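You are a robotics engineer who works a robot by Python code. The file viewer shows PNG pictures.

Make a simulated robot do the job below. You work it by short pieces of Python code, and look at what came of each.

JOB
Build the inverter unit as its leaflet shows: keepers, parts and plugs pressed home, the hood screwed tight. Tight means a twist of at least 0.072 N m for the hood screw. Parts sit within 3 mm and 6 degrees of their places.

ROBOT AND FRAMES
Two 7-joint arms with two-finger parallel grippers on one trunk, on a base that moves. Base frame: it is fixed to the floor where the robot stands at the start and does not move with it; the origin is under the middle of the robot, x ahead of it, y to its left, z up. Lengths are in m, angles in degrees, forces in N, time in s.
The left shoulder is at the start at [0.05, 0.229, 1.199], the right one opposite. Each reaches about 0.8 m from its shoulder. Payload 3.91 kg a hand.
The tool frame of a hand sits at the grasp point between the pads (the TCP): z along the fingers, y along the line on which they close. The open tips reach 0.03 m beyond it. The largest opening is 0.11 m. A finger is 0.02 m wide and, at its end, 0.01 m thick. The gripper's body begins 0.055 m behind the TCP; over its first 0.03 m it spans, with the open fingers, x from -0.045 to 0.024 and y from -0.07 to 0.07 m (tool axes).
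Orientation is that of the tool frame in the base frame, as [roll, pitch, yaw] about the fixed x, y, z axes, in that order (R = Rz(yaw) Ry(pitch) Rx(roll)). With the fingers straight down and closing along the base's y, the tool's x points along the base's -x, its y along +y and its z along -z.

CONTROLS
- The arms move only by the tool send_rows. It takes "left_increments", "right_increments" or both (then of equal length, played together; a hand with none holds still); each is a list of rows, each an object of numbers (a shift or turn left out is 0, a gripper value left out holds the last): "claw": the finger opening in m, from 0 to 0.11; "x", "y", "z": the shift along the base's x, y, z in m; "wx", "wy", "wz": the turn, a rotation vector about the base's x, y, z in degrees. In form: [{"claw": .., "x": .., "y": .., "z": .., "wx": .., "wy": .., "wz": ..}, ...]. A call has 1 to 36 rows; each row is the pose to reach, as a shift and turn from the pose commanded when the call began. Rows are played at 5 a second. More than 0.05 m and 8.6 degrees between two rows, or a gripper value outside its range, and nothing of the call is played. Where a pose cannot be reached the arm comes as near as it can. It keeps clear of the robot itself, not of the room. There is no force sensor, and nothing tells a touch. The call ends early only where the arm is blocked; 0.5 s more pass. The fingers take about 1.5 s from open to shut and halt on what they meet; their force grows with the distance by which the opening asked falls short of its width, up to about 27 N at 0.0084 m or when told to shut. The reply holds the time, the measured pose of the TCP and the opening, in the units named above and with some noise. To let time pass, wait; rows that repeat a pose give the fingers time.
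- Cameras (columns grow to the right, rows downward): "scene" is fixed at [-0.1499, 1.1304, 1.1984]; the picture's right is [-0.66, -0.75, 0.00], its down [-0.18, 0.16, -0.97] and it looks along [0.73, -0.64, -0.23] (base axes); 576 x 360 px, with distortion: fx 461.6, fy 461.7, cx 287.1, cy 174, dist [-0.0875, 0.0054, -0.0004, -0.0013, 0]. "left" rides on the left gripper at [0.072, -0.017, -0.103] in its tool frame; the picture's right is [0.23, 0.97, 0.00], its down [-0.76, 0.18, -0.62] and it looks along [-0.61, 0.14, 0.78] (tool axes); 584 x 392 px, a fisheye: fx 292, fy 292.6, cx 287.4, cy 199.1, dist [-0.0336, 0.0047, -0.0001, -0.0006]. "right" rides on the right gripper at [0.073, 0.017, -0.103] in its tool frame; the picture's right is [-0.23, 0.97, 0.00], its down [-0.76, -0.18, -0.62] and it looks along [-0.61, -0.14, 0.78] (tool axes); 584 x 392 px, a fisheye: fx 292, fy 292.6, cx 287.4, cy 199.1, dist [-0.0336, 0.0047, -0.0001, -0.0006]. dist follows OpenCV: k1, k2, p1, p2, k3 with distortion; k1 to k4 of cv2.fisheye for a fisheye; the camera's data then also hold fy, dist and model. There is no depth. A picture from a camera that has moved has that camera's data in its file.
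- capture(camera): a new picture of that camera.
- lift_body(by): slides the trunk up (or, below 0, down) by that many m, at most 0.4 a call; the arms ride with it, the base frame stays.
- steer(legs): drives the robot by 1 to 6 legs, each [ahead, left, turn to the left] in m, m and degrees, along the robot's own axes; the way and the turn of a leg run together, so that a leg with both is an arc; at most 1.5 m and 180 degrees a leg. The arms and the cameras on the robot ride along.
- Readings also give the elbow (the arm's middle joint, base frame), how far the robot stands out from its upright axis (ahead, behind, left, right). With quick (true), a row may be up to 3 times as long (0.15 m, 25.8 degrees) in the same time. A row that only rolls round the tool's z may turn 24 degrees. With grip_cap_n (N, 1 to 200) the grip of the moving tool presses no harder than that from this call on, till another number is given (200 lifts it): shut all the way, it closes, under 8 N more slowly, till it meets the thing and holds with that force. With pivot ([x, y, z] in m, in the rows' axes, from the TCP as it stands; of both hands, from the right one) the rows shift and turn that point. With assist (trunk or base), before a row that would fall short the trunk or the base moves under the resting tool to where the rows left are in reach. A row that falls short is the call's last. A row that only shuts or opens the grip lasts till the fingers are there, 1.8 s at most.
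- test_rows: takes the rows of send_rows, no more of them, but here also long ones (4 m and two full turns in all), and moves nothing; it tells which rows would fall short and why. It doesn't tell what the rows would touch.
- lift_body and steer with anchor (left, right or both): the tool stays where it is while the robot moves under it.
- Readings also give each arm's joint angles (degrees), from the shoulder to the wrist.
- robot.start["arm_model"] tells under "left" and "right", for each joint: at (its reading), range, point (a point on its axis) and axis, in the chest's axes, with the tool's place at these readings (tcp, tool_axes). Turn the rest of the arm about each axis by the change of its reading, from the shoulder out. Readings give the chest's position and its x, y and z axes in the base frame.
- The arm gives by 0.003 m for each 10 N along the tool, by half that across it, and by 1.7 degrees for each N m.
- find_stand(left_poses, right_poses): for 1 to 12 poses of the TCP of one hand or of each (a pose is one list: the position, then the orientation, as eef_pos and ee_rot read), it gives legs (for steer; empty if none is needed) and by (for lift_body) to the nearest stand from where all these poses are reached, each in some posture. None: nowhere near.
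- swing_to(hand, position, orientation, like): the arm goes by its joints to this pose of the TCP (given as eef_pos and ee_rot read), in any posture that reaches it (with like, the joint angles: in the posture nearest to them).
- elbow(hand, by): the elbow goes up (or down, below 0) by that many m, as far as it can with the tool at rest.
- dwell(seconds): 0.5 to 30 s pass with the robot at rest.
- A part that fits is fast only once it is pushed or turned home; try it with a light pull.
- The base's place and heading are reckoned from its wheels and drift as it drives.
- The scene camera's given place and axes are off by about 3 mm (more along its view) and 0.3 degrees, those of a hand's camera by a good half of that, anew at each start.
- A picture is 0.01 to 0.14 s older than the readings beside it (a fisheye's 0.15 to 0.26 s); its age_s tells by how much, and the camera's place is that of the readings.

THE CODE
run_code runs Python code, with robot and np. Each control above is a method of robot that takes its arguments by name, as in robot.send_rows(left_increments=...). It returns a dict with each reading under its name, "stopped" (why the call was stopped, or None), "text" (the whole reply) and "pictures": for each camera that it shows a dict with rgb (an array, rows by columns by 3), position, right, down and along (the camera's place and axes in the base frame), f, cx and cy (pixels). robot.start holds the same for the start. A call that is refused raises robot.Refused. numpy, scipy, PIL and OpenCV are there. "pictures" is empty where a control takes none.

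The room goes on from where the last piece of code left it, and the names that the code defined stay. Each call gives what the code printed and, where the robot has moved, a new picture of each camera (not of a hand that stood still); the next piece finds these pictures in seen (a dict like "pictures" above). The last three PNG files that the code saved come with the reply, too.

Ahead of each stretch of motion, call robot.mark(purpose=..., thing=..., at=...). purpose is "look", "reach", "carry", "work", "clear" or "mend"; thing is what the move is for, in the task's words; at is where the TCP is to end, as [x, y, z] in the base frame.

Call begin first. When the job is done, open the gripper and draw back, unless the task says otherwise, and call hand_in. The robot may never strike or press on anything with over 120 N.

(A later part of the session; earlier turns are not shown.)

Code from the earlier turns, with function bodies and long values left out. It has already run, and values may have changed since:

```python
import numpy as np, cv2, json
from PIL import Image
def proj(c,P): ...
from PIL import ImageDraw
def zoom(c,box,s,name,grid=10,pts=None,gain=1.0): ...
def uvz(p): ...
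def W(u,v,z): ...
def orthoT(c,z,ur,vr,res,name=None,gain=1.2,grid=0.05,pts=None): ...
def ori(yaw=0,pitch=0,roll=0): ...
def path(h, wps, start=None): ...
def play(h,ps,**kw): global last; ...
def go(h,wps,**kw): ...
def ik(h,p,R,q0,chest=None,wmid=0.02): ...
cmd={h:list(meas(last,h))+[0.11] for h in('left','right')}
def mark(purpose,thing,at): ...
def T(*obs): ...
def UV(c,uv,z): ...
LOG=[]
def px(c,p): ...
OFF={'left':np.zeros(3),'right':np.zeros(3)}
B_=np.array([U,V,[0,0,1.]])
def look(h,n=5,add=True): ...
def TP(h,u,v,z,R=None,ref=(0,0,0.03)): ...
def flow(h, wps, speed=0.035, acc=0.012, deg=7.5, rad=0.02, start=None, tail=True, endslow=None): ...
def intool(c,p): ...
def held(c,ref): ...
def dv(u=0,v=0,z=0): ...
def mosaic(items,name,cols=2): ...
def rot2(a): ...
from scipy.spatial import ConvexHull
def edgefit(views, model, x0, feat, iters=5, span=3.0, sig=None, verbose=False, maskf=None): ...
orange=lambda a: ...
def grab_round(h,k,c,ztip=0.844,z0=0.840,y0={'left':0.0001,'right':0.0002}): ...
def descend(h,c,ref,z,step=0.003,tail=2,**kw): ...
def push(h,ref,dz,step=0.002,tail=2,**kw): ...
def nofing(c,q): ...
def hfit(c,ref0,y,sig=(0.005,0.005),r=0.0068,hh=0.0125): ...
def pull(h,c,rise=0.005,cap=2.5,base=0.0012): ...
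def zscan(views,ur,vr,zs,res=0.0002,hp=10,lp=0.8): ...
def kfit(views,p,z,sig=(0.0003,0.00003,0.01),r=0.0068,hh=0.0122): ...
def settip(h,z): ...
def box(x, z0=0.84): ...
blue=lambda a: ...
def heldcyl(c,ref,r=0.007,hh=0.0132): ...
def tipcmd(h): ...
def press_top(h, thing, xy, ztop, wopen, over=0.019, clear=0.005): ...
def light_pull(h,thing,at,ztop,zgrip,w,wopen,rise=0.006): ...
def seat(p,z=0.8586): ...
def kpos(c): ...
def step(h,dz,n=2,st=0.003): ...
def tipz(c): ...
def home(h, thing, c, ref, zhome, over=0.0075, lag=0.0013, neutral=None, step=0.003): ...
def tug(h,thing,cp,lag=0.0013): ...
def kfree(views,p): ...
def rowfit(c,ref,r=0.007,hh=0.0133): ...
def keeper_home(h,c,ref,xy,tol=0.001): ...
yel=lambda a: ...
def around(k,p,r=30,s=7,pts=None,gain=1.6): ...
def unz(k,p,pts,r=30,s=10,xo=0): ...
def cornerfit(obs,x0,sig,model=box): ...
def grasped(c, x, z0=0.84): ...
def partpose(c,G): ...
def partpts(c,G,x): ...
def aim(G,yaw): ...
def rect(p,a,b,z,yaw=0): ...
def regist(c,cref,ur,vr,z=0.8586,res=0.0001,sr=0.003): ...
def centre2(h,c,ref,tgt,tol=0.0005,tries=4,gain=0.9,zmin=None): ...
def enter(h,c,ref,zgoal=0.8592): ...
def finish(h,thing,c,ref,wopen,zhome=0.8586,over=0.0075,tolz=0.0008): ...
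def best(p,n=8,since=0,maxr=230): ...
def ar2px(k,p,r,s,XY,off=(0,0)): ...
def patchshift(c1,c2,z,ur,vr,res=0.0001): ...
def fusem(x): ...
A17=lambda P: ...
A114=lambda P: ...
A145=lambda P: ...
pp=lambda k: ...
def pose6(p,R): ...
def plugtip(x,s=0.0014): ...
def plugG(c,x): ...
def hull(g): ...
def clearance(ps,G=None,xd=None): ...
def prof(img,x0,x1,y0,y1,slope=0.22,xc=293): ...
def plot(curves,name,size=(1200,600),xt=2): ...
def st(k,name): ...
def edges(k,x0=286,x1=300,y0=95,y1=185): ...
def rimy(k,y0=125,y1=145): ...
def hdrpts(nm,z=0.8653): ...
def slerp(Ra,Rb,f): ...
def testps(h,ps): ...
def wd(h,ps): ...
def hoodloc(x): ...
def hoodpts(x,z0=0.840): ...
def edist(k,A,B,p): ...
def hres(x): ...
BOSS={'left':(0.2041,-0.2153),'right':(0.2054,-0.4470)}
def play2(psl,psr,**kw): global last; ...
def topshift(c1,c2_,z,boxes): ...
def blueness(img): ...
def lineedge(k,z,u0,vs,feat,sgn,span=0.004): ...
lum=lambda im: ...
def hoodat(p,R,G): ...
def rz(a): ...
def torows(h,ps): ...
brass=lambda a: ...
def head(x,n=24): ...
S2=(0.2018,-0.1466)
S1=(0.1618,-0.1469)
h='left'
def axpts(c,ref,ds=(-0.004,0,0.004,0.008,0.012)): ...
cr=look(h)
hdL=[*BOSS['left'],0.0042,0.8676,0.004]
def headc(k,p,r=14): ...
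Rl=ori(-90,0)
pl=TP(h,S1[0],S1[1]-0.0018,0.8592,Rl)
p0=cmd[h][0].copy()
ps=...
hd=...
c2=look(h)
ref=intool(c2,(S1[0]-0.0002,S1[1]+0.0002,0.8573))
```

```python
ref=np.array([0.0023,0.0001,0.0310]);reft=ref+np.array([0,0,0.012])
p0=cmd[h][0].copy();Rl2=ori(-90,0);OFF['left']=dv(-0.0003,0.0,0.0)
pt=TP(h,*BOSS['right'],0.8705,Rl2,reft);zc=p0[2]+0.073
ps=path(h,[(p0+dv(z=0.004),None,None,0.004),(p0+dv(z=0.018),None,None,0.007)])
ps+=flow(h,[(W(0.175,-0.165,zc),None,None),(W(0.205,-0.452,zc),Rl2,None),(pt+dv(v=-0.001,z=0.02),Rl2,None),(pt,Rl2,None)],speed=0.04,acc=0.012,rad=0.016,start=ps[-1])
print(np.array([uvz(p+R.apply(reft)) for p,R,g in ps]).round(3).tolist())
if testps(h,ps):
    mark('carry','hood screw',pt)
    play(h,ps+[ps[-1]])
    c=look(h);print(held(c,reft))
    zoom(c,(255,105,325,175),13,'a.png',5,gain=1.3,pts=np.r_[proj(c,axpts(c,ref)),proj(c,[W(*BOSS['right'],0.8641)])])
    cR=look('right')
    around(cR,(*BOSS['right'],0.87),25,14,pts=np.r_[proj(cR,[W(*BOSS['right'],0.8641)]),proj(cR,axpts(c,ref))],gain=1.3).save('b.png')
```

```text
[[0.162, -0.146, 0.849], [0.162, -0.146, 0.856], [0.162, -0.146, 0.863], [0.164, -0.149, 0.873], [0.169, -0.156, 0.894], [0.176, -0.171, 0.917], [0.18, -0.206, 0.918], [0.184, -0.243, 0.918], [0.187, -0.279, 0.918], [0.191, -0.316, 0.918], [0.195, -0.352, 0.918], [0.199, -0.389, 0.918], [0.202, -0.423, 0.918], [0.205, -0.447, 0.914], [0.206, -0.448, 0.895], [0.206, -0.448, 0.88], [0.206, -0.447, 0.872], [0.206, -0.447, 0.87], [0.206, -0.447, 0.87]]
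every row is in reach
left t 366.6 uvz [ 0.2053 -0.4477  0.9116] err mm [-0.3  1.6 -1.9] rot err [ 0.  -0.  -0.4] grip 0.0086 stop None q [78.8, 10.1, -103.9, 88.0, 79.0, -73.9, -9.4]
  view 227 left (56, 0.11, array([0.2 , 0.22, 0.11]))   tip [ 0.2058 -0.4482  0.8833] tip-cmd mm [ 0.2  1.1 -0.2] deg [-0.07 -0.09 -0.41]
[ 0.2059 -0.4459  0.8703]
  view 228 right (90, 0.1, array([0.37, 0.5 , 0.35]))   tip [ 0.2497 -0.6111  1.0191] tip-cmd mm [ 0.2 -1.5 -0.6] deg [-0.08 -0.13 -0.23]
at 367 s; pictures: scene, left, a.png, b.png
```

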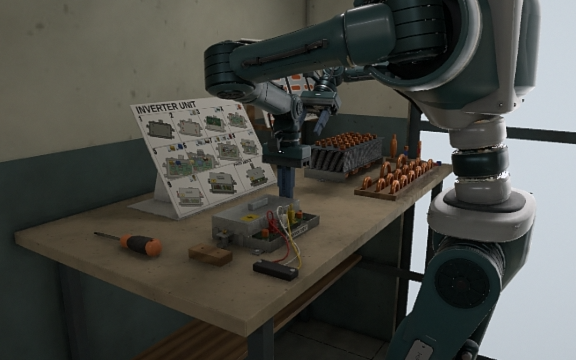

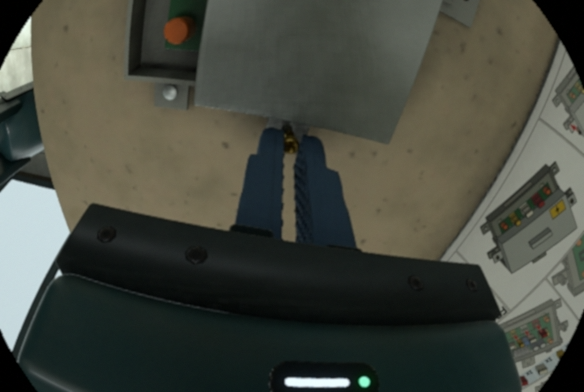

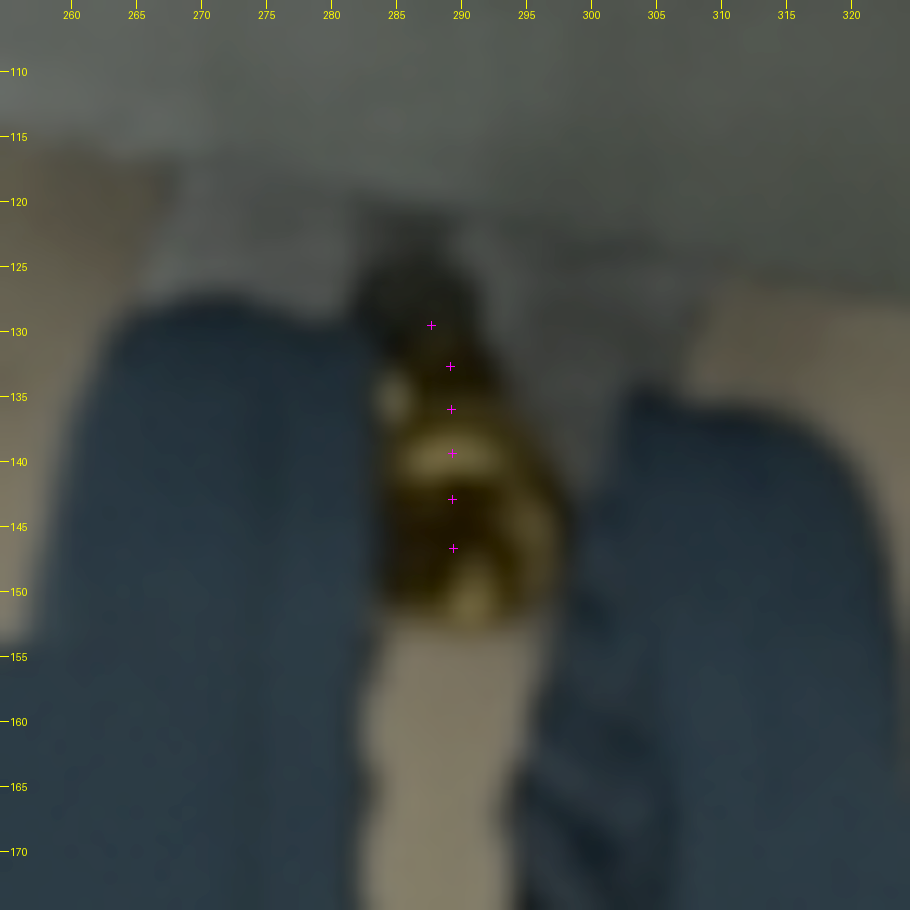

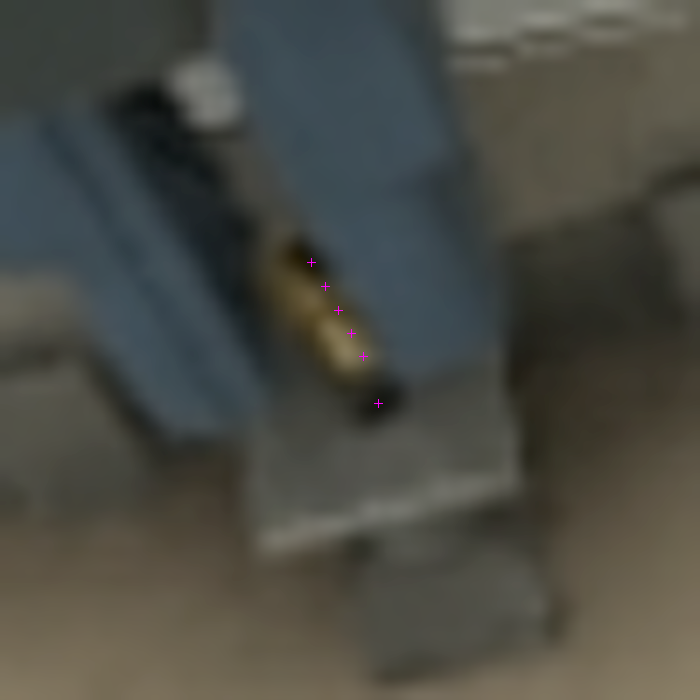

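```python
reft=reft+np.array([0,-0.0004,0])
e=np.array([0.2052,-0.4469,0.8655])-held(c,reft);print(e)
go(h,[(cmd[h][0]+dv(e[0]*0.6,e[1]*0.7,e[2]),None,None,0.002),(None,None,None),(None,None,None)])
c=look(h,10);print(held(c,reft))
zoom(c,(255,105,325,175),13,'a.png',5,gain=2.0,pts=np.r_[proj(c,axpts(c,ref)),proj(c,[W(*BOSS['right'],0.8641)])])
cR=look('right',8)
around(cR,(*BOSS['right'],0.87),25,14,pts=np.r_[proj(cR,[W(*BOSS['right'],0.8641)]),proj(cR,axpts(c,ref))],gain=1.3).save('b.png')
```

```text
[-0.0003 -0.001  -0.0048]
left t 367.7 uvz [ 0.2065 -0.4501  0.9079] err mm [ 1.1 -0.1 -0.8] rot err [ 0.  -0.  -0.3] grip 0.0086 stop None q [78.3, 9.7, -104.1, 87.5, 78.6, -73.6, -9.4]
  view 229 left (57, 0.1, array([0.2, 0.2, 0.1]))   tip [ 0.205  -0.4491  0.879 ] tip-cmd mm [-0.4  0.9  0.3] deg [-0.07 -0.12 -0.33]
[ 0.2047 -0.4468  0.866 ]
  view 230 right (86, 0.1, array([0.38, 0.5 , 0.35]))   tip [ 0.2496 -0.6109  1.0192] tip-cmd mm [ 0.1 -1.3 -0.5] deg [-0.13 -0.17 -0.24]
at 368 s; pictures: scene, left, a.png, b.png
```

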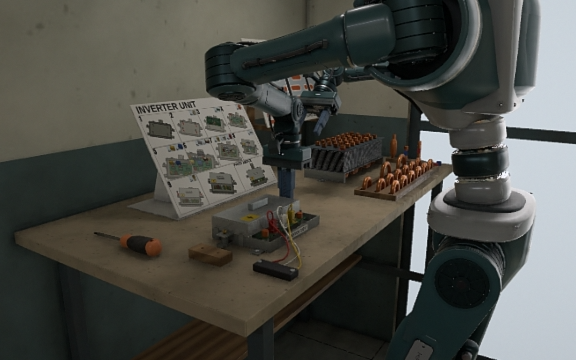

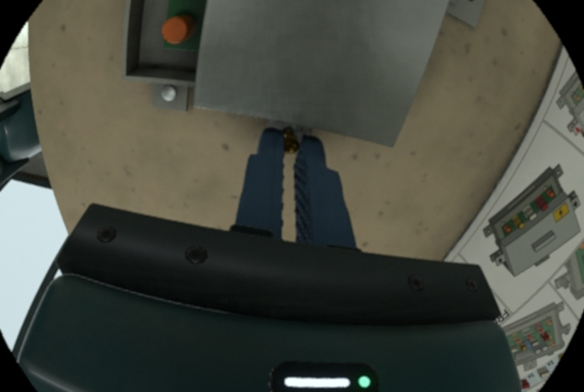

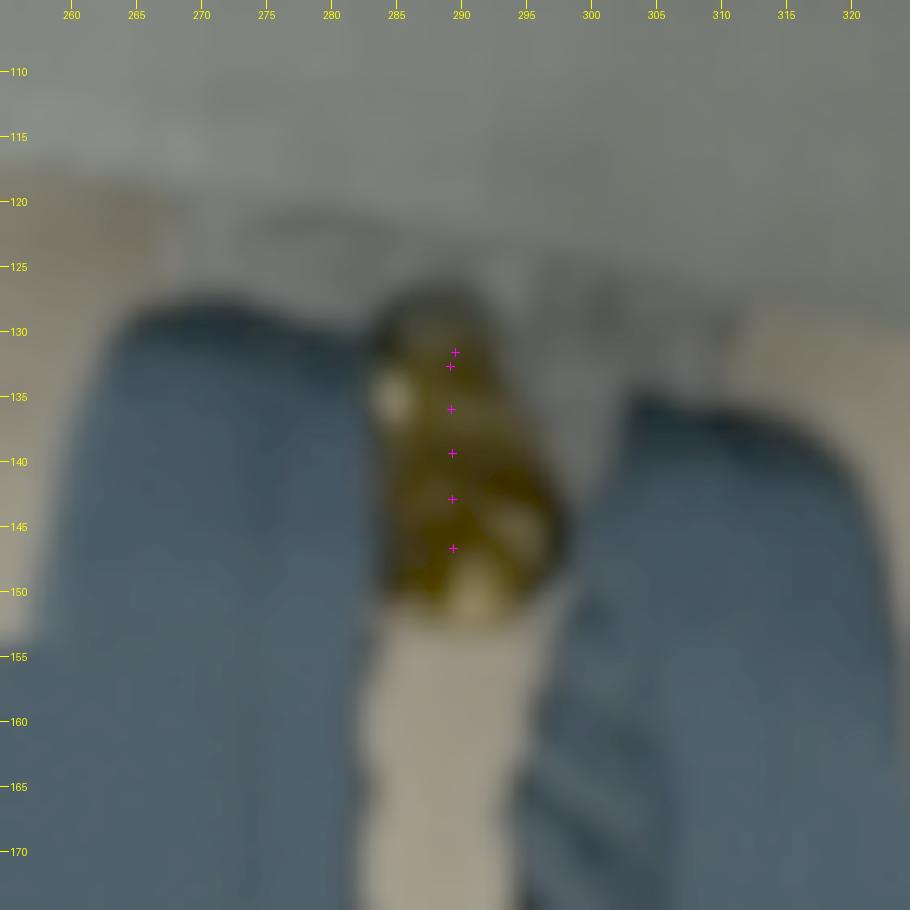

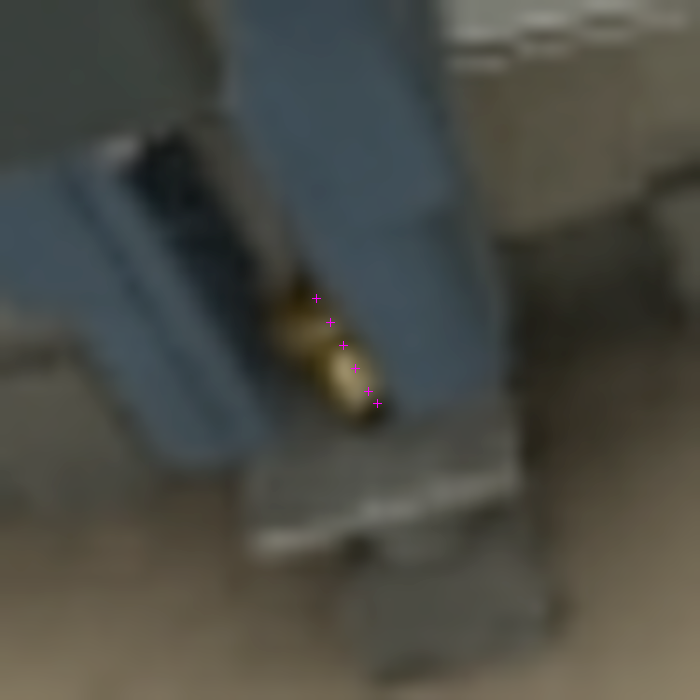

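```python
pb=cmd[h][0].copy()
go(h,[(pb+dv(0.0004,0,-0.0012),None,None),(pb+dv(0.0004,0,-0.0068),None,None,0.0014),(None,None,None),(None,None,None)])
c=look(h,8);print(held(c,reft))
zoom(c,(255,105,325,175),13,'a.png',5,gain=2.0,pts=np.r_[proj(c,axpts(c,ref)),proj(c,[W(*BOSS['right'],0.8641)])])
cR=look('right',8)
around(cR,(*BOSS['right'],0.87),25,14,pts=np.r_[proj(cR,[W(*BOSS['right'],0.8641)]),proj(cR,axpts(c,ref))],gain=1.3).save('b.png')
```

```text
left t 369.2 uvz [ 0.2058 -0.4494  0.9007] err mm [ 0.   0.6 -1.2] rot err [ 0.  -0.  -0.3] grip 0.0086 stop None q [77.5, 9.5, -104.5, 86.7, 78.1, -73.0, -9.7]
  view 231 left (53, 0.11, array([0.19, 0.19, 0.1 ]))   tip [ 0.2058 -0.4492  0.8713] tip-cmd mm [ 0.   0.8 -0.6] deg [-0.04 -0.1  -0.35]
[ 0.2056 -0.447   0.8583]
  view 232 right (85, 0.1, array([0.37, 0.5 , 0.35]))   tip [ 0.2496 -0.611   1.0192] tip-cmd mm [ 0.1 -1.4 -0.5] deg [-0.1  -0.17 -0.23]
at 369 s; pictures: scene, left, a.png, b.png
```

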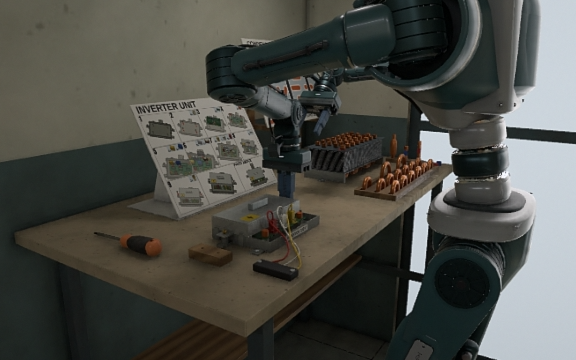

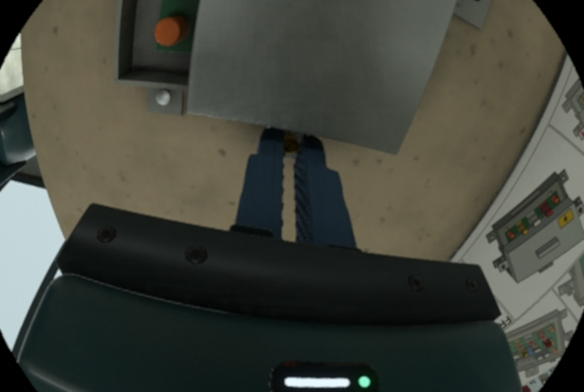

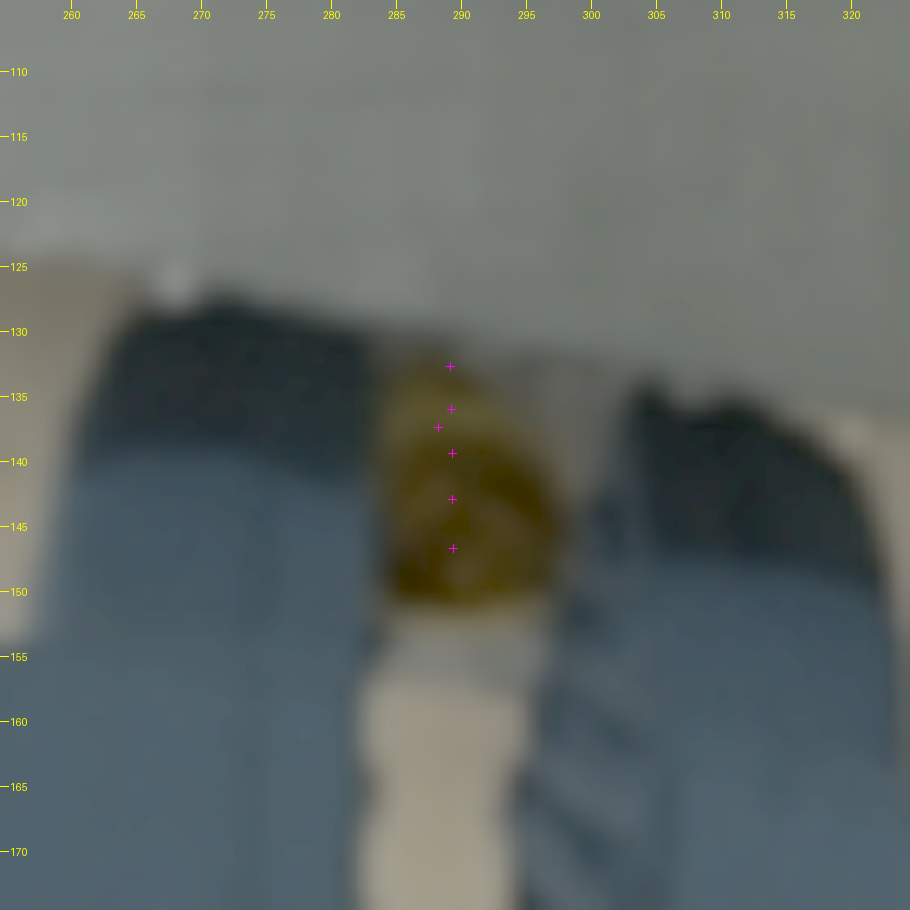

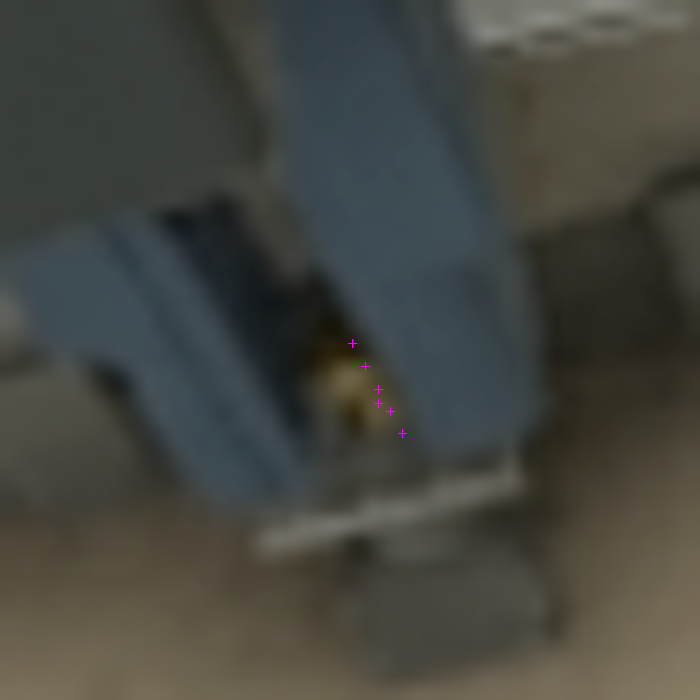

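```python
go(h,[(cmd[h][0]+dv(0,0,-0.0042),None,None,0.0014),(None,None,None),(None,None,None)])
c=look(h,8);print(held(c,reft))
if held(c,reft)[2]<0.857:
    mark('clear','hood screw',cmd[h][0]+dv(z=0.001))
    go(h,[(None,None,0.016),(cmd[h][0]+dv(z=0.001),None,None)])
    cr=look(h,8)
    zoom(cr,(255,105,325,175),13,'a.png',5,gain=2.0,pts=proj(cr,head([*BOSS['right'],0.0042,0.8676,0.004],8)))
    cR=look('right',8)
    around(cR,(*BOSS['right'],0.87),25,14,pts=np.r_[proj(cR,[W(*BOSS['right'],0.8641),W(*BOSS['right'],0.8715)])],gain=1.3).save('b.png')
pd=(0.34,-0.10,0.857)
mosaic([around(LOG[i],pd,85,3,gain=1.4) for i in (199,220,198,216)],'c.png',2)
```

```text
left t 370.3 uvz [ 0.2047 -0.4499  0.8979] err mm [-1.1  0.1  0.2] rot err [-0.1 -0.  -0.4] grip 0.0086 stop None q [77.2, 9.5, -104.6, 86.6, 77.7, -72.7, -9.7]
  view 233 left (55, 0.1, array([0.18, 0.19, 0.1 ]))   tip [ 0.2052 -0.4494  0.8687] tip-cmd mm [-0.6  0.6  1. ] deg [-0.16 -0.17 -0.38]
[ 0.205  -0.4471  0.8557]
left t 371.4 uvz [ 0.2038 -0.4479  0.8978] err mm [-2.   2.1 -0.9] rot err [-0.1 -0.1 -0.4] grip 0.0165 stop None q [77.2, 9.7, -104.6, 86.8, 77.7, -72.7, -9.7]
  view 234 left (51, 0.11, array([0.18, 0.19, 0.1 ]))   tip [ 0.2051 -0.448   0.8678] tip-cmd mm [-0.7  2.  -0.9] deg [-0.1  -0.13 -0.39]
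  view 235 right (88, 0.1, array([0.38, 0.5 , 0.35]))   tip [ 0.2496 -0.6109  1.0193] tip-cmd mm [ 0.1 -1.3 -0.4] deg [-0.11 -0.17 -0.23]
at 371 s; pictures: scene, left, a.png, b.png, c.png
```

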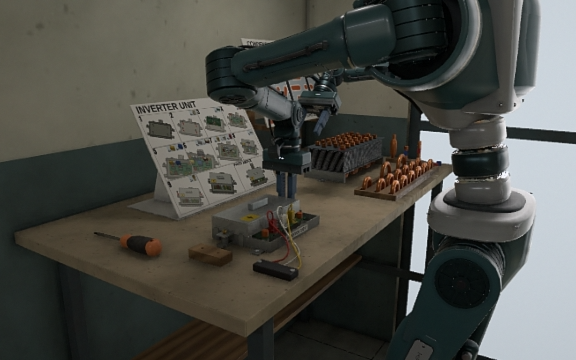

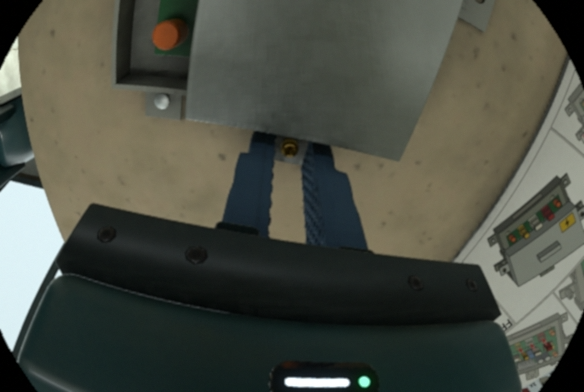

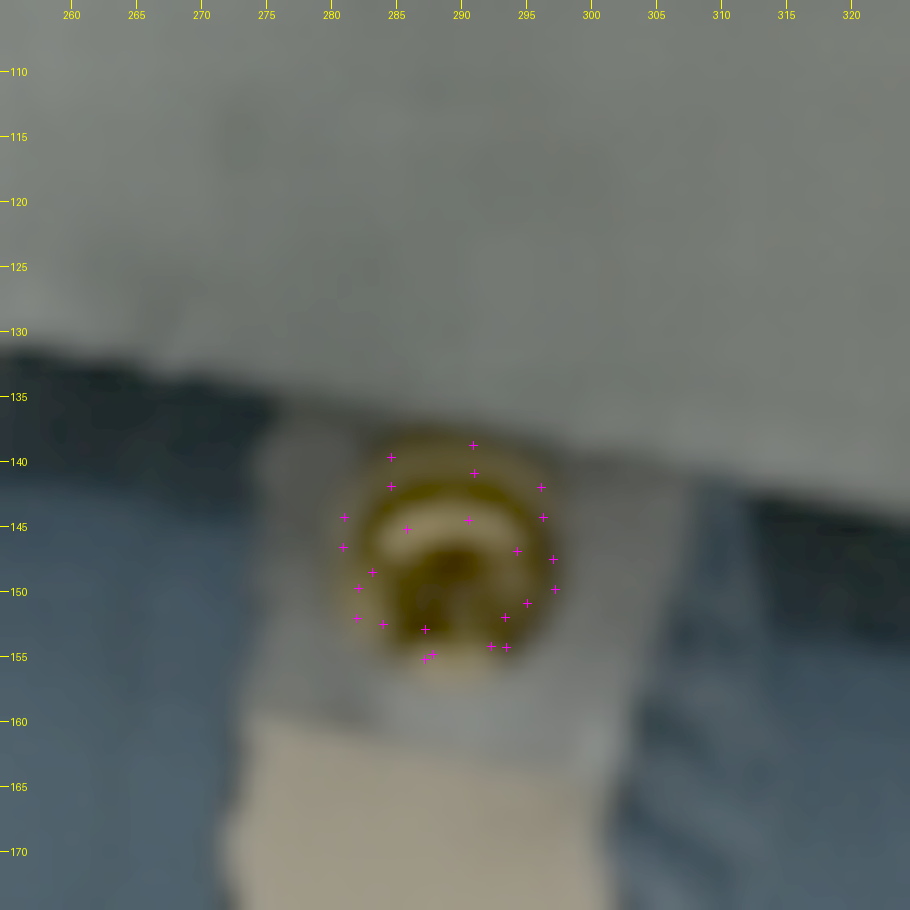

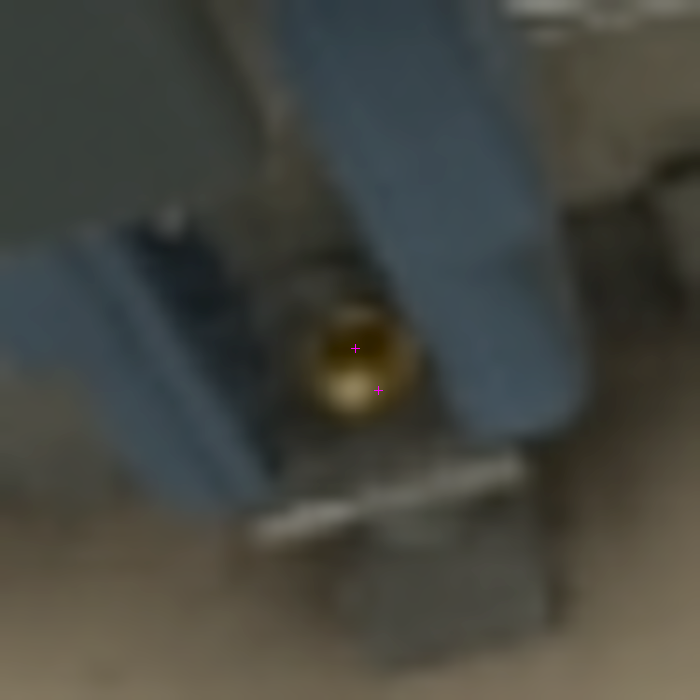

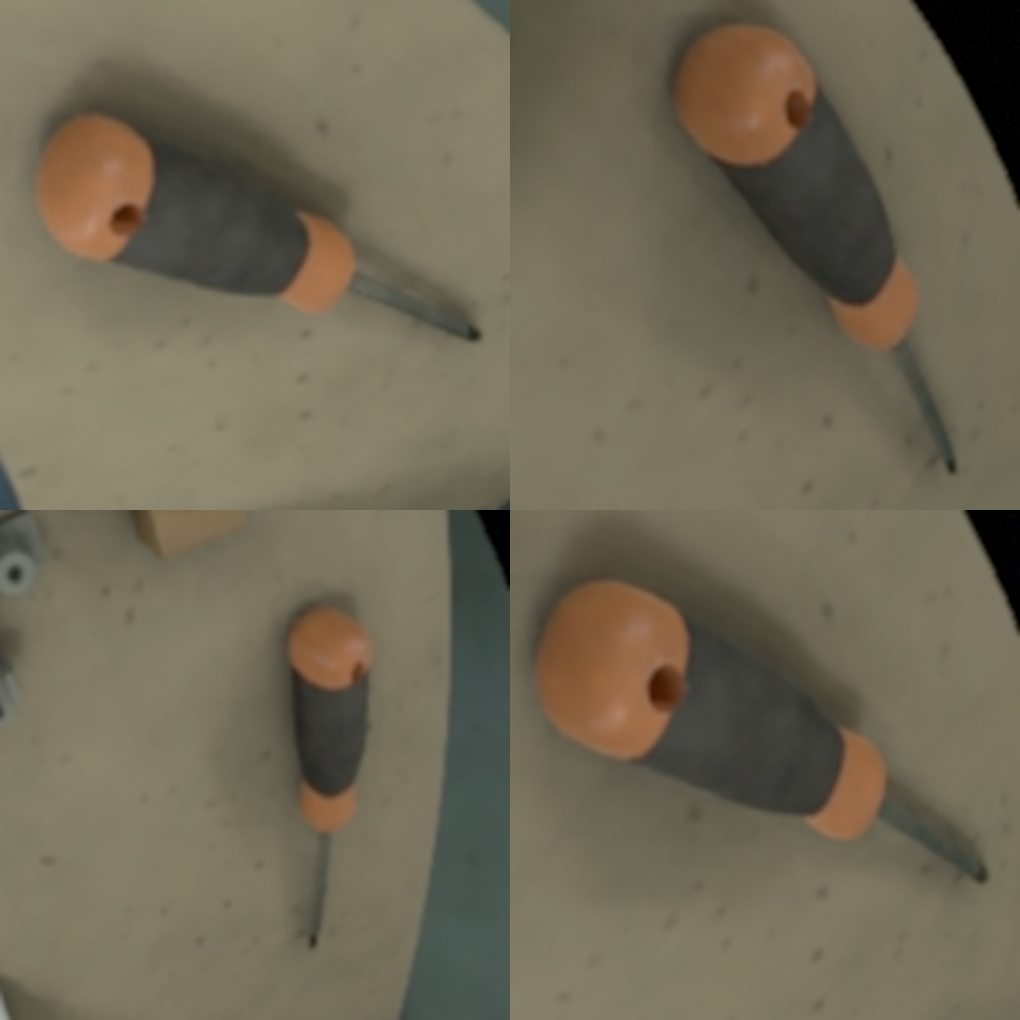

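```python
print(best((0.32,-0.10,0.857),14))
print(best((0.45,-0.10,0.857),14))
ims=[orthoT(LOG[i],0.857,(0.24,0.50),(-0.15,-0.05),0.0004,gain=1.6,grid=0.02) for i in (199,220,198,216,225,151)]
mosaic(ims,'a.png',6)
mosaic([Image.fromarray(LOG[i]['rgb']) for i in (199,220,198,216)],'b.png',2)
```

```text
[(np.float64(0.188), 151, 'left', array([437., 217.])), (np.float64(0.189), 152, 'left', array([436., 214.])), (np.float64(0.19), 218, 'left', array([499., 128.])), (np.float64(0.19), 219, 'left', array([500., 127.])), (np.float64(0.196), 216, 'left', array([489., 124.])), (np.float64(0.2), 102, 'left', array([289., 199.])), (np.float64(0.201), 224, 'left', array([530.,  34.])), (np.float64(0.202), 223, 'left', array([527.,  33.])), (np.float64(0.205), 222, 'left', array([525.,  33.])), (np.float64(0.21), 221, 'left', array([517.,  31.])), (np.float64(0.219), 26, 'left', array([528., 195.])), (np.float64(0.22), 226, 'left', array([532., 145.])), (np.float64(0.221), 225, 'left', array([531., 146.])), (np.float64(0.228), 220, 'left', array([516.,  89.]))]
[(np.float64(0.133), 119, 'left', array([553.,  73.])), (np.float64(0.134), 118, 'left', array([550.,  73.])), (np.float64(0.155), 117, 'left', array([512.,  34.])), (np.float64(0.254), 102, 'left', array([440., 227.])), (np.float64(0.3), 216, 'left', array([570., 172.])), (np.float64(0.33), 203, 'left', array([536., 173.])), (np.float64(0.33), 207, 'left', array([536., 173.])), (np.float64(0.33), 220, 'left', array([562., 173.])), (np.float64(0.331), 199, 'left', array([536., 173.])), (np.float64(0.331), 209, 'left', array([536., 172.])), (np.float64(0.331), 211, 'left', array([536., 173.])), (np.float64(0.331), 213, 'left', array([536., 172.])), (np.float64(0.331), 215, 'left', array([536., 172.])), (np.float64(0.467),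 198, 'left', array([521., 204.]))]
at 371 s; pictures: a.png, b.png
```

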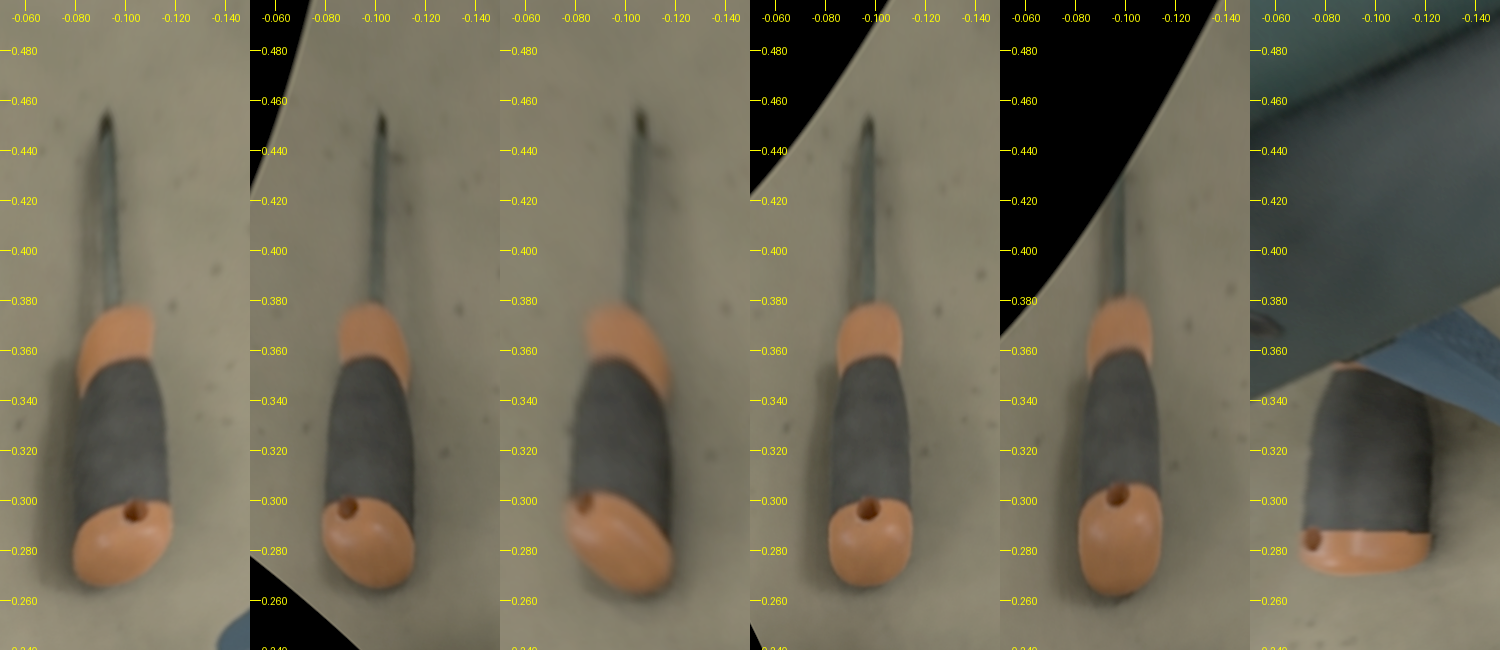

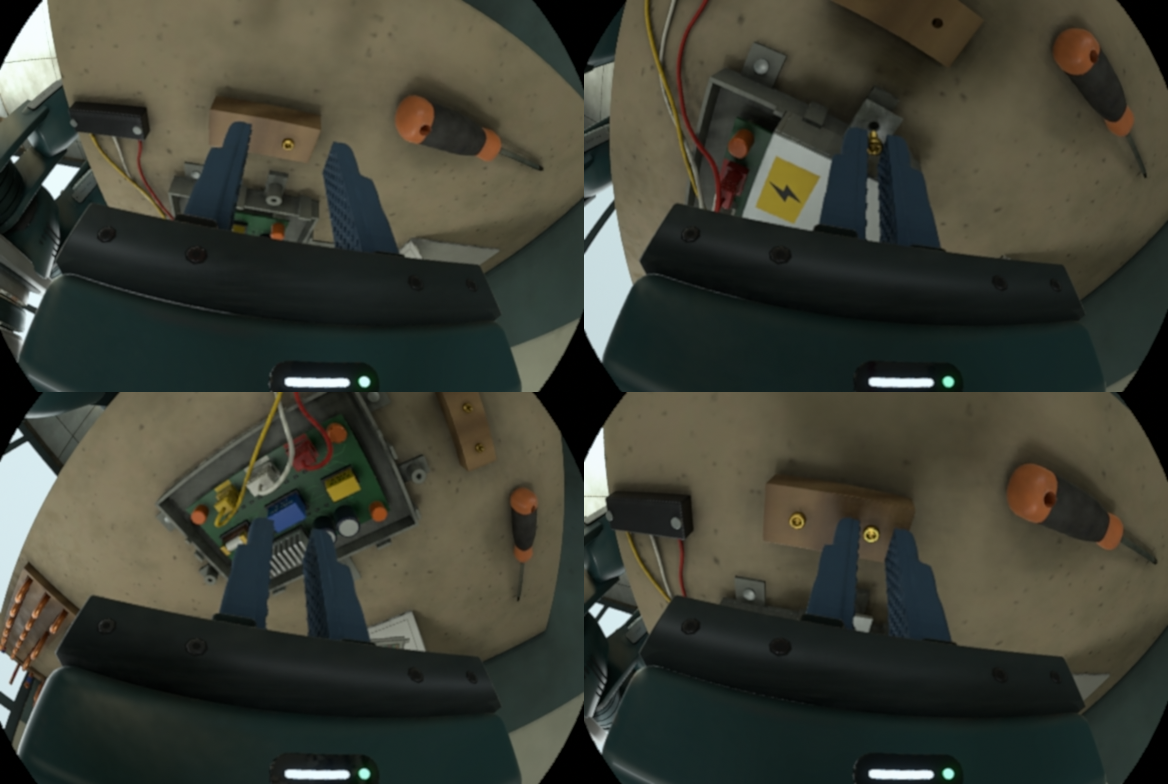

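```python
ks=[199,220,198,216,102,117]
ims=[]
for i in ks:
    c=LOG[i];P=np.array([px(c,(0.26,-0.10,0.857)),px(c,(0.475,-0.10,0.845))]);m=P.mean(0);r=max(np.abs(P[0]-P[1]).max()/2+22,50)
    b=[max(0,m[0]-r),max(0,m[1]-r),min(584,m[0]+r),min(392,m[1]+r)]
    im=zoom(c,b,620/(2*r),'x.tmp.bmp',20,gain=1.6);ims.append(im);print(i,uvz(c['position']).round(3))
mosaic(ims,'a.png',3)
```

```text
199 [ 0.178 -0.003  1.018]
220 [ 0.167 -0.157  1.016]
198 [ 0.08  -0.266  1.089]
216 [ 0.186 -0.076  0.998]
102 [0.291 0.022 1.013]
117 [ 0.362 -0.153  0.974]
at 371 s; pictures: a.png
```

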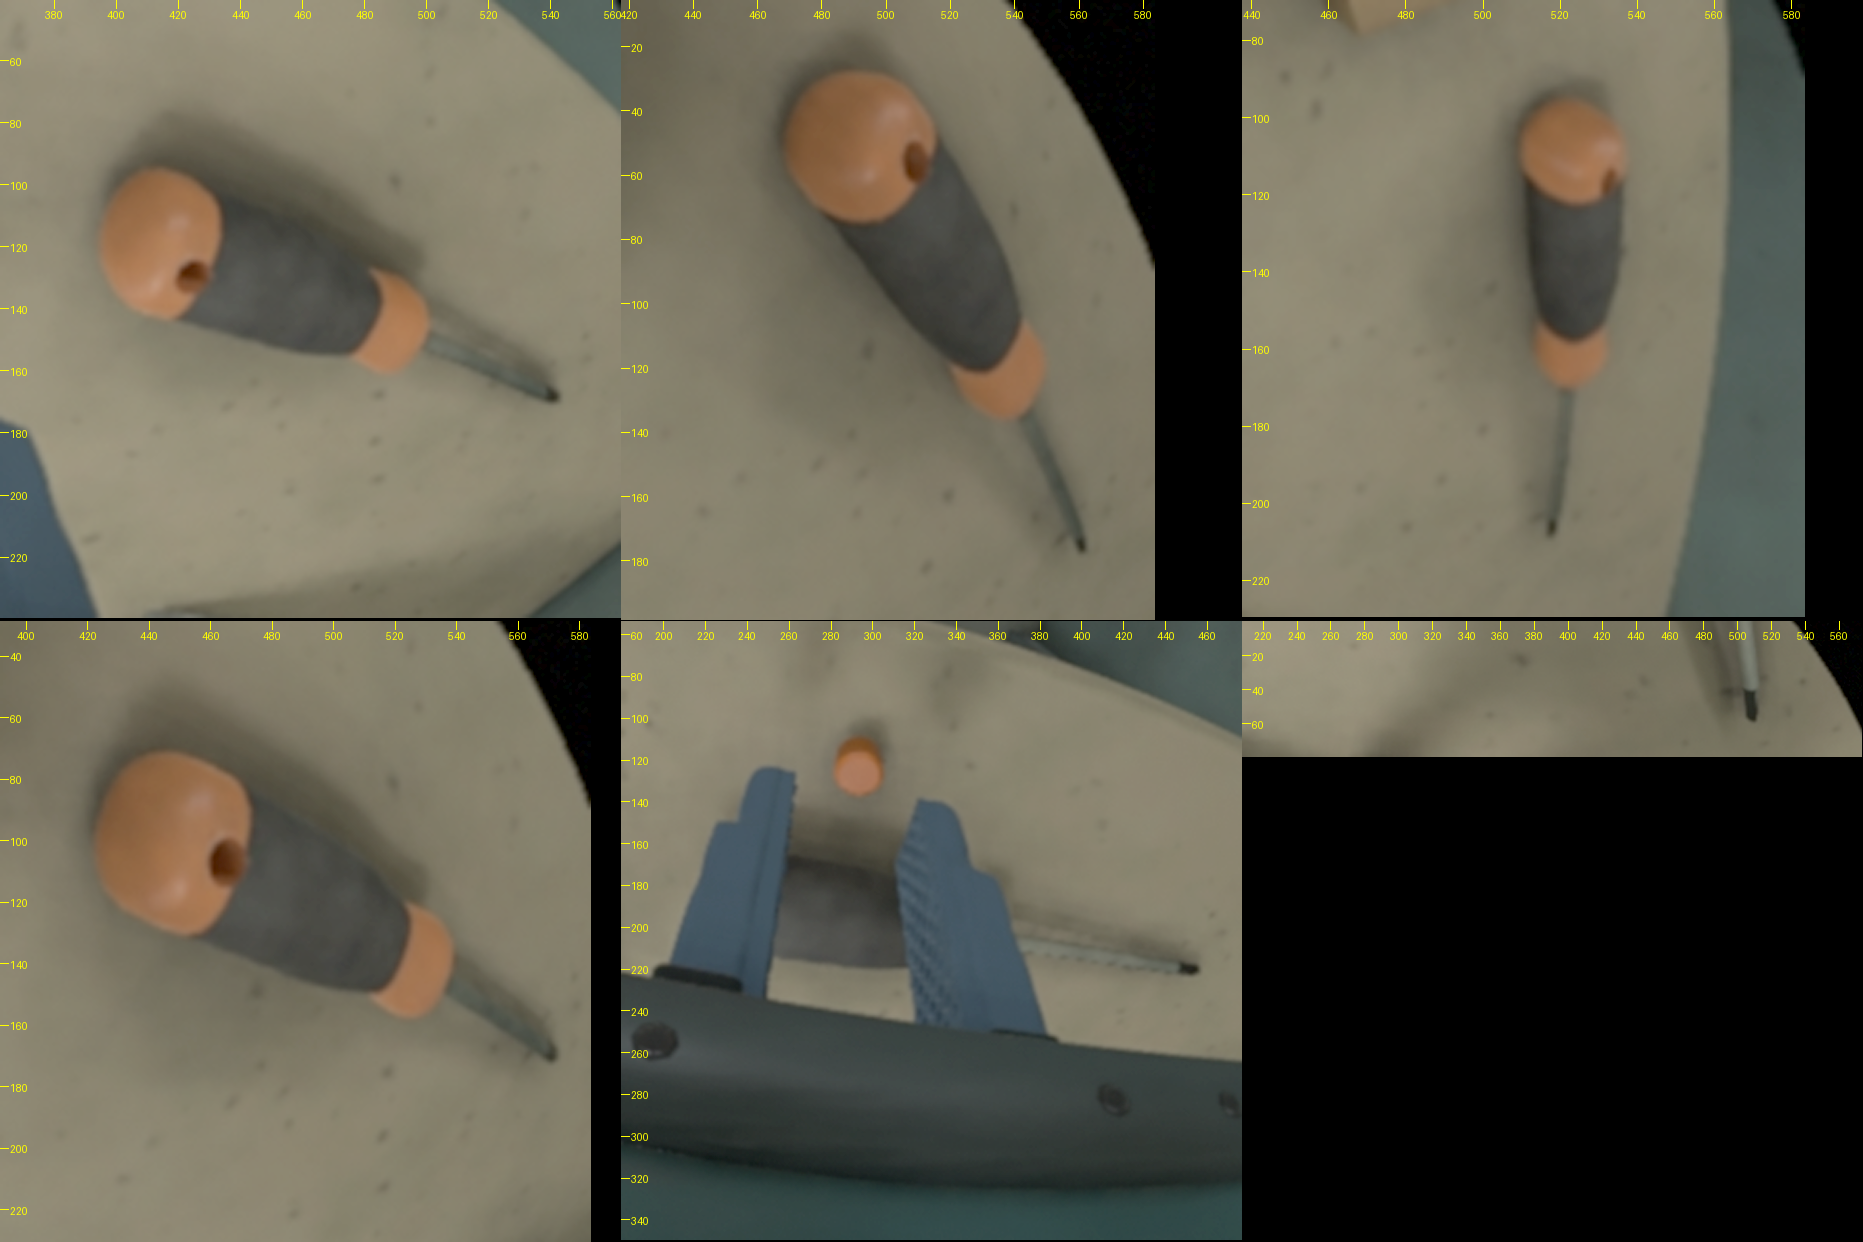

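```python
L=LOG
print('tip',T((L[199],(542.7,168.7)),(L[220],(561.3,177.3)),(L[198],(517.8,208.5)),(L[216],(572.3,171.5)),(L[102],(456,220)),(L[117],(508.5,58))))
print('hole',T((L[199],(424.5,129.3)),(L[220],(509.3,55.5)),(L[216],(465,107)),(L[198],(532.7,116.5))))
def rev(butt,tip,prof_,n=48):
    a=W(*butt);d=W(*tip)-a;d/=np.linalg.norm(d);e1=np.cross(d,[0,0,1.]) if abs(d[2])<0.9 else np.cross(d,[1.,0,0]);e1/=np.linalg.norm(e1);e2=np.cross(d,e1)
    t=np.linspace(0,2*np.pi,n,endpoint=False)
    return np.concatenate([a+d*s+r*(np.cos(t)[:,None]*e1+np.sin(t)[:,None]*e2) for s,r in prof_])
org=lambda a:(a[...,0]-a[...,1])
TIP0=T((L[199],(542.7,168.7)),(L[220],(561.3,177.3)),(L[198],(517.8,208.5)),(L[216],(572.3,171.5)),(L[102],(456,220)),(L[117],(508.5,58)))[0]
def cap(x):
    # u0,v0,z0,R,len,dome
    s=np.linspace(0,np.pi/2,8)
    return rev(x[:3],TIP0,[(x[5]*(1-np.cos(a)),max(1e-4,x[3]*np.sin(a))) for a in s]+[(x[4],x[3])])
vs=[L[i] for i in (199,220,198,216,225)]
x,e=edgefit(vs,cap,[0.270,-0.098,0.857,0.017,0.018,0.012],org,iters=7,span=4,sig=[0.005]*6);print(x.round(4),e);CAP=x
ims=[]
for c in vs:
    P=proj(c,cap(x));ims.append(around(c,x[:3]+np.array([0.01,0,0]),45,5,pts=P[ConvexHull(P).vertices]))
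mosaic(ims,'a.png',3)
```

```text
tip (array([ 0.4751, -0.0987,  0.8451]), array([-0.2,  0.5,  0.1, -0.4, -0.4,  0.1,  0.1, -1.3,  0.2,  0.8, -0.2,
        0.1]))
hole (array([ 0.2849, -0.0949,  0.8712]), array([-0. ,  0.3, -0.1,  0.1,  0.1, -0.3, -0. , -0.1]))
[ 0.2696 -0.0977  0.8575  0.0165  0.0177  0.011 ] 0.37
at 371 s; pictures: a.png
```

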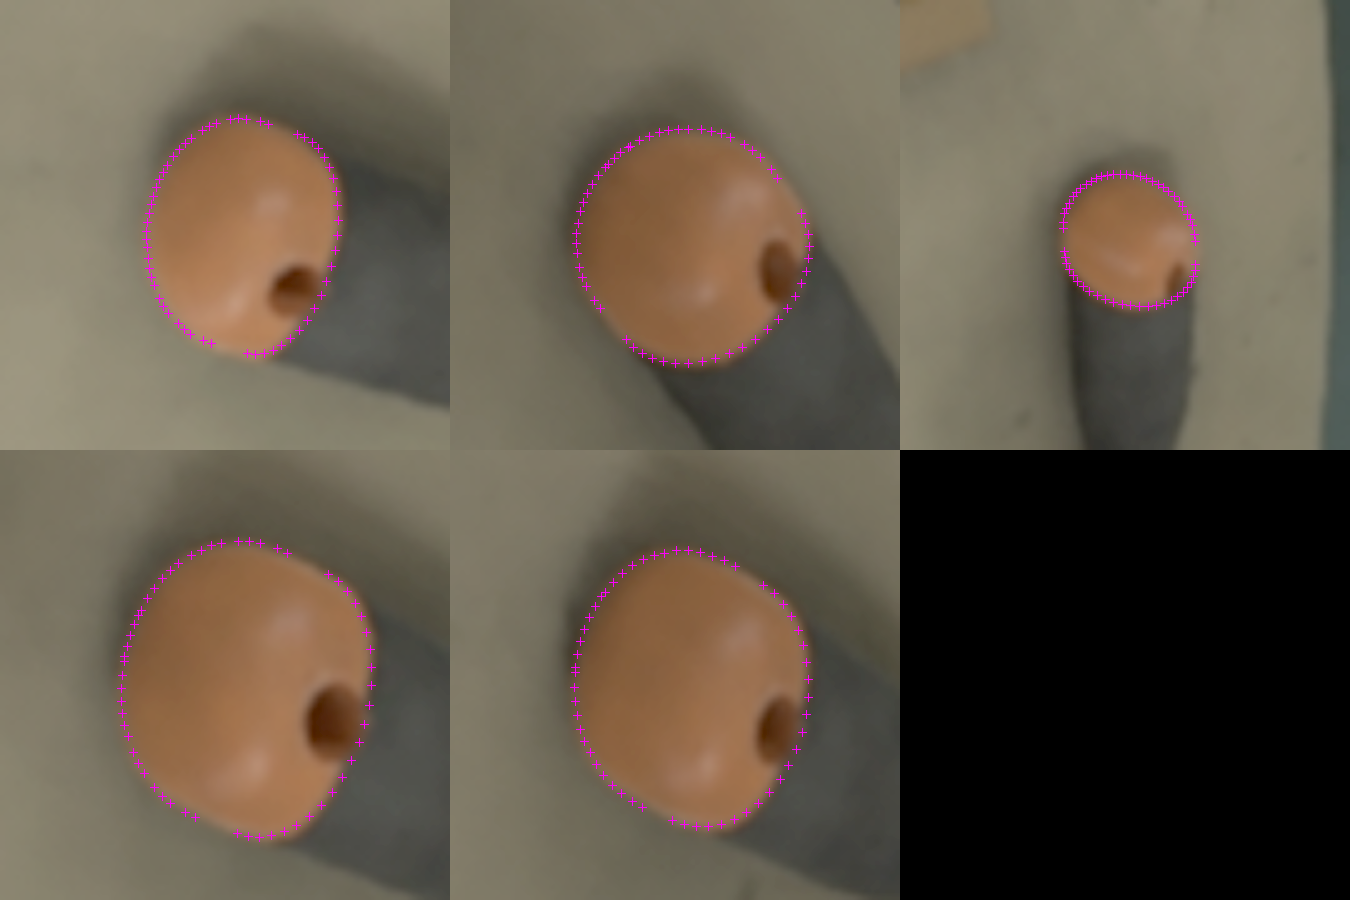

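```python
SB=W(*CAP[:3]);ST=W(*TIP0);SD=(ST-SB)/np.linalg.norm(ST-SB);print(np.linalg.norm(ST-SB))
def unroll(c,a,d,sr=(-0.01,0.215),rr=0.026,res=0.00025,gain=1.6):
    # picture laid on the plane through the axis that faces the camera
    n=c['position']-a;n-=d*(n@d);n/=np.linalg.norm(n);e=np.cross(d,n)
    s=np.arange(sr[0],sr[1],res);r=np.arange(-rr,rr,res);S,R_=np.meshgrid(s,r)
    P=a+S.reshape(-1,1)*d+R_.reshape(-1,1)*e;uv=proj(c,P).astype(np.float32).reshape(len(r),len(s),2)
    im=cv2.remap(c['rgb'],uv[...,0],uv[...,1],cv2.INTER_CUBIC);raw=im.astype(float)
    im=Image.fromarray((255*(im/255.)**(1/gain)).astype(np.uint8));dr=ImageDraw.Draw(im)
    for x in np.arange(0,sr[1],0.02): X=(x-sr[0])/res;dr.line([X,0,X,6],fill=(255,255,0));dr.text((X-6,7),'%d'%round(x*1000),fill=(255,255,0))
    dr.line([0,rr/res,12,rr/res],fill=(255,0,255));dr.line([len(s)-12,rr/res,len(s),rr/res],fill=(255,0,255))
    return im,raw,s,r,n
ims=[]
for i in (199,220,198,216,102,151,26,218):
    im,raw,s,r,n=unroll(L[i],SB,SD);ims.append(im);g=raw.mean(2);out=[]
    for st in (0.025,0.035,0.045,0.055,0.065,0.075):
        k=np.searchsorted(s,st);p=g[:,k-6:k+6].mean(1);gr=np.gradient(p);m=len(r)//2
        lo=r[20+gr[20:m-20].argmin()];hi=r[m+20+gr[m+20:-20].argmax()];out.append((round(lo*1000,1),round(hi*1000,1)))
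    nb=B_@n;print(i,'view angle',round(np.degrees(np.arctan2(nb[1],nb[2]))),[(float(a),float(b)) for a,b in out])
mosaic(ims,'a.png',2)
```

```text
0.205835853283135
199 view angle 31 [(-19.5, 9.8), (-15.7, 16.8), (-16.5, 16.8), (-20.2, 16.5), (-19.2, 15.8), (-19.0, 14.3)]
220 view angle -21 [(-12.0, 16.8), (-17.0, 16.5), (-16.7, 16.5), (-16.7, 16.5), (-16.0, 15.8), (-14.2, 13.8)]
198 view angle -38 [(-16.2, 17.0), (-16.2, 16.5), (-16.5, 17.0), (-17.0, 15.8), (-15.0, 15.8), (-14.0, 14.3)]
216 view angle 9 [(-5.2, 17.3), (-21.0, 16.3), (-15.5, 16.3), (-15.0, 16.3), (-14.7, 15.5), (-14.0, 14.3)]
102 view angle 37 [(-19.2, 5.3), (-16.7, 17.0), (-16.0, 17.0), (-19.7, 16.5), (-15.2, 15.8), (-11.2, 20.8)]
151 view angle -50 [(-16.2, 16.3), (-16.2, 16.3), (-16.0, 16.3), (-16.0, 16.0), (-15.0, 15.3), (-13.2, 17.8)]
26 view angle -58 [(-15.7, 15.8), (-18.0, 16.0), (-15.5, 15.5), (-15.5, 15.5), (-14.7, 14.8), (-12.7, 12.8)]
218 view angle 9 [(-5.2, 19.8), (-16.0, 16.3), (-15.5, 16.3), (-20.2, 16.0), (-15.0, 15.5), (-13.7, 14.3)]
at 371 s; pictures: a.png
```

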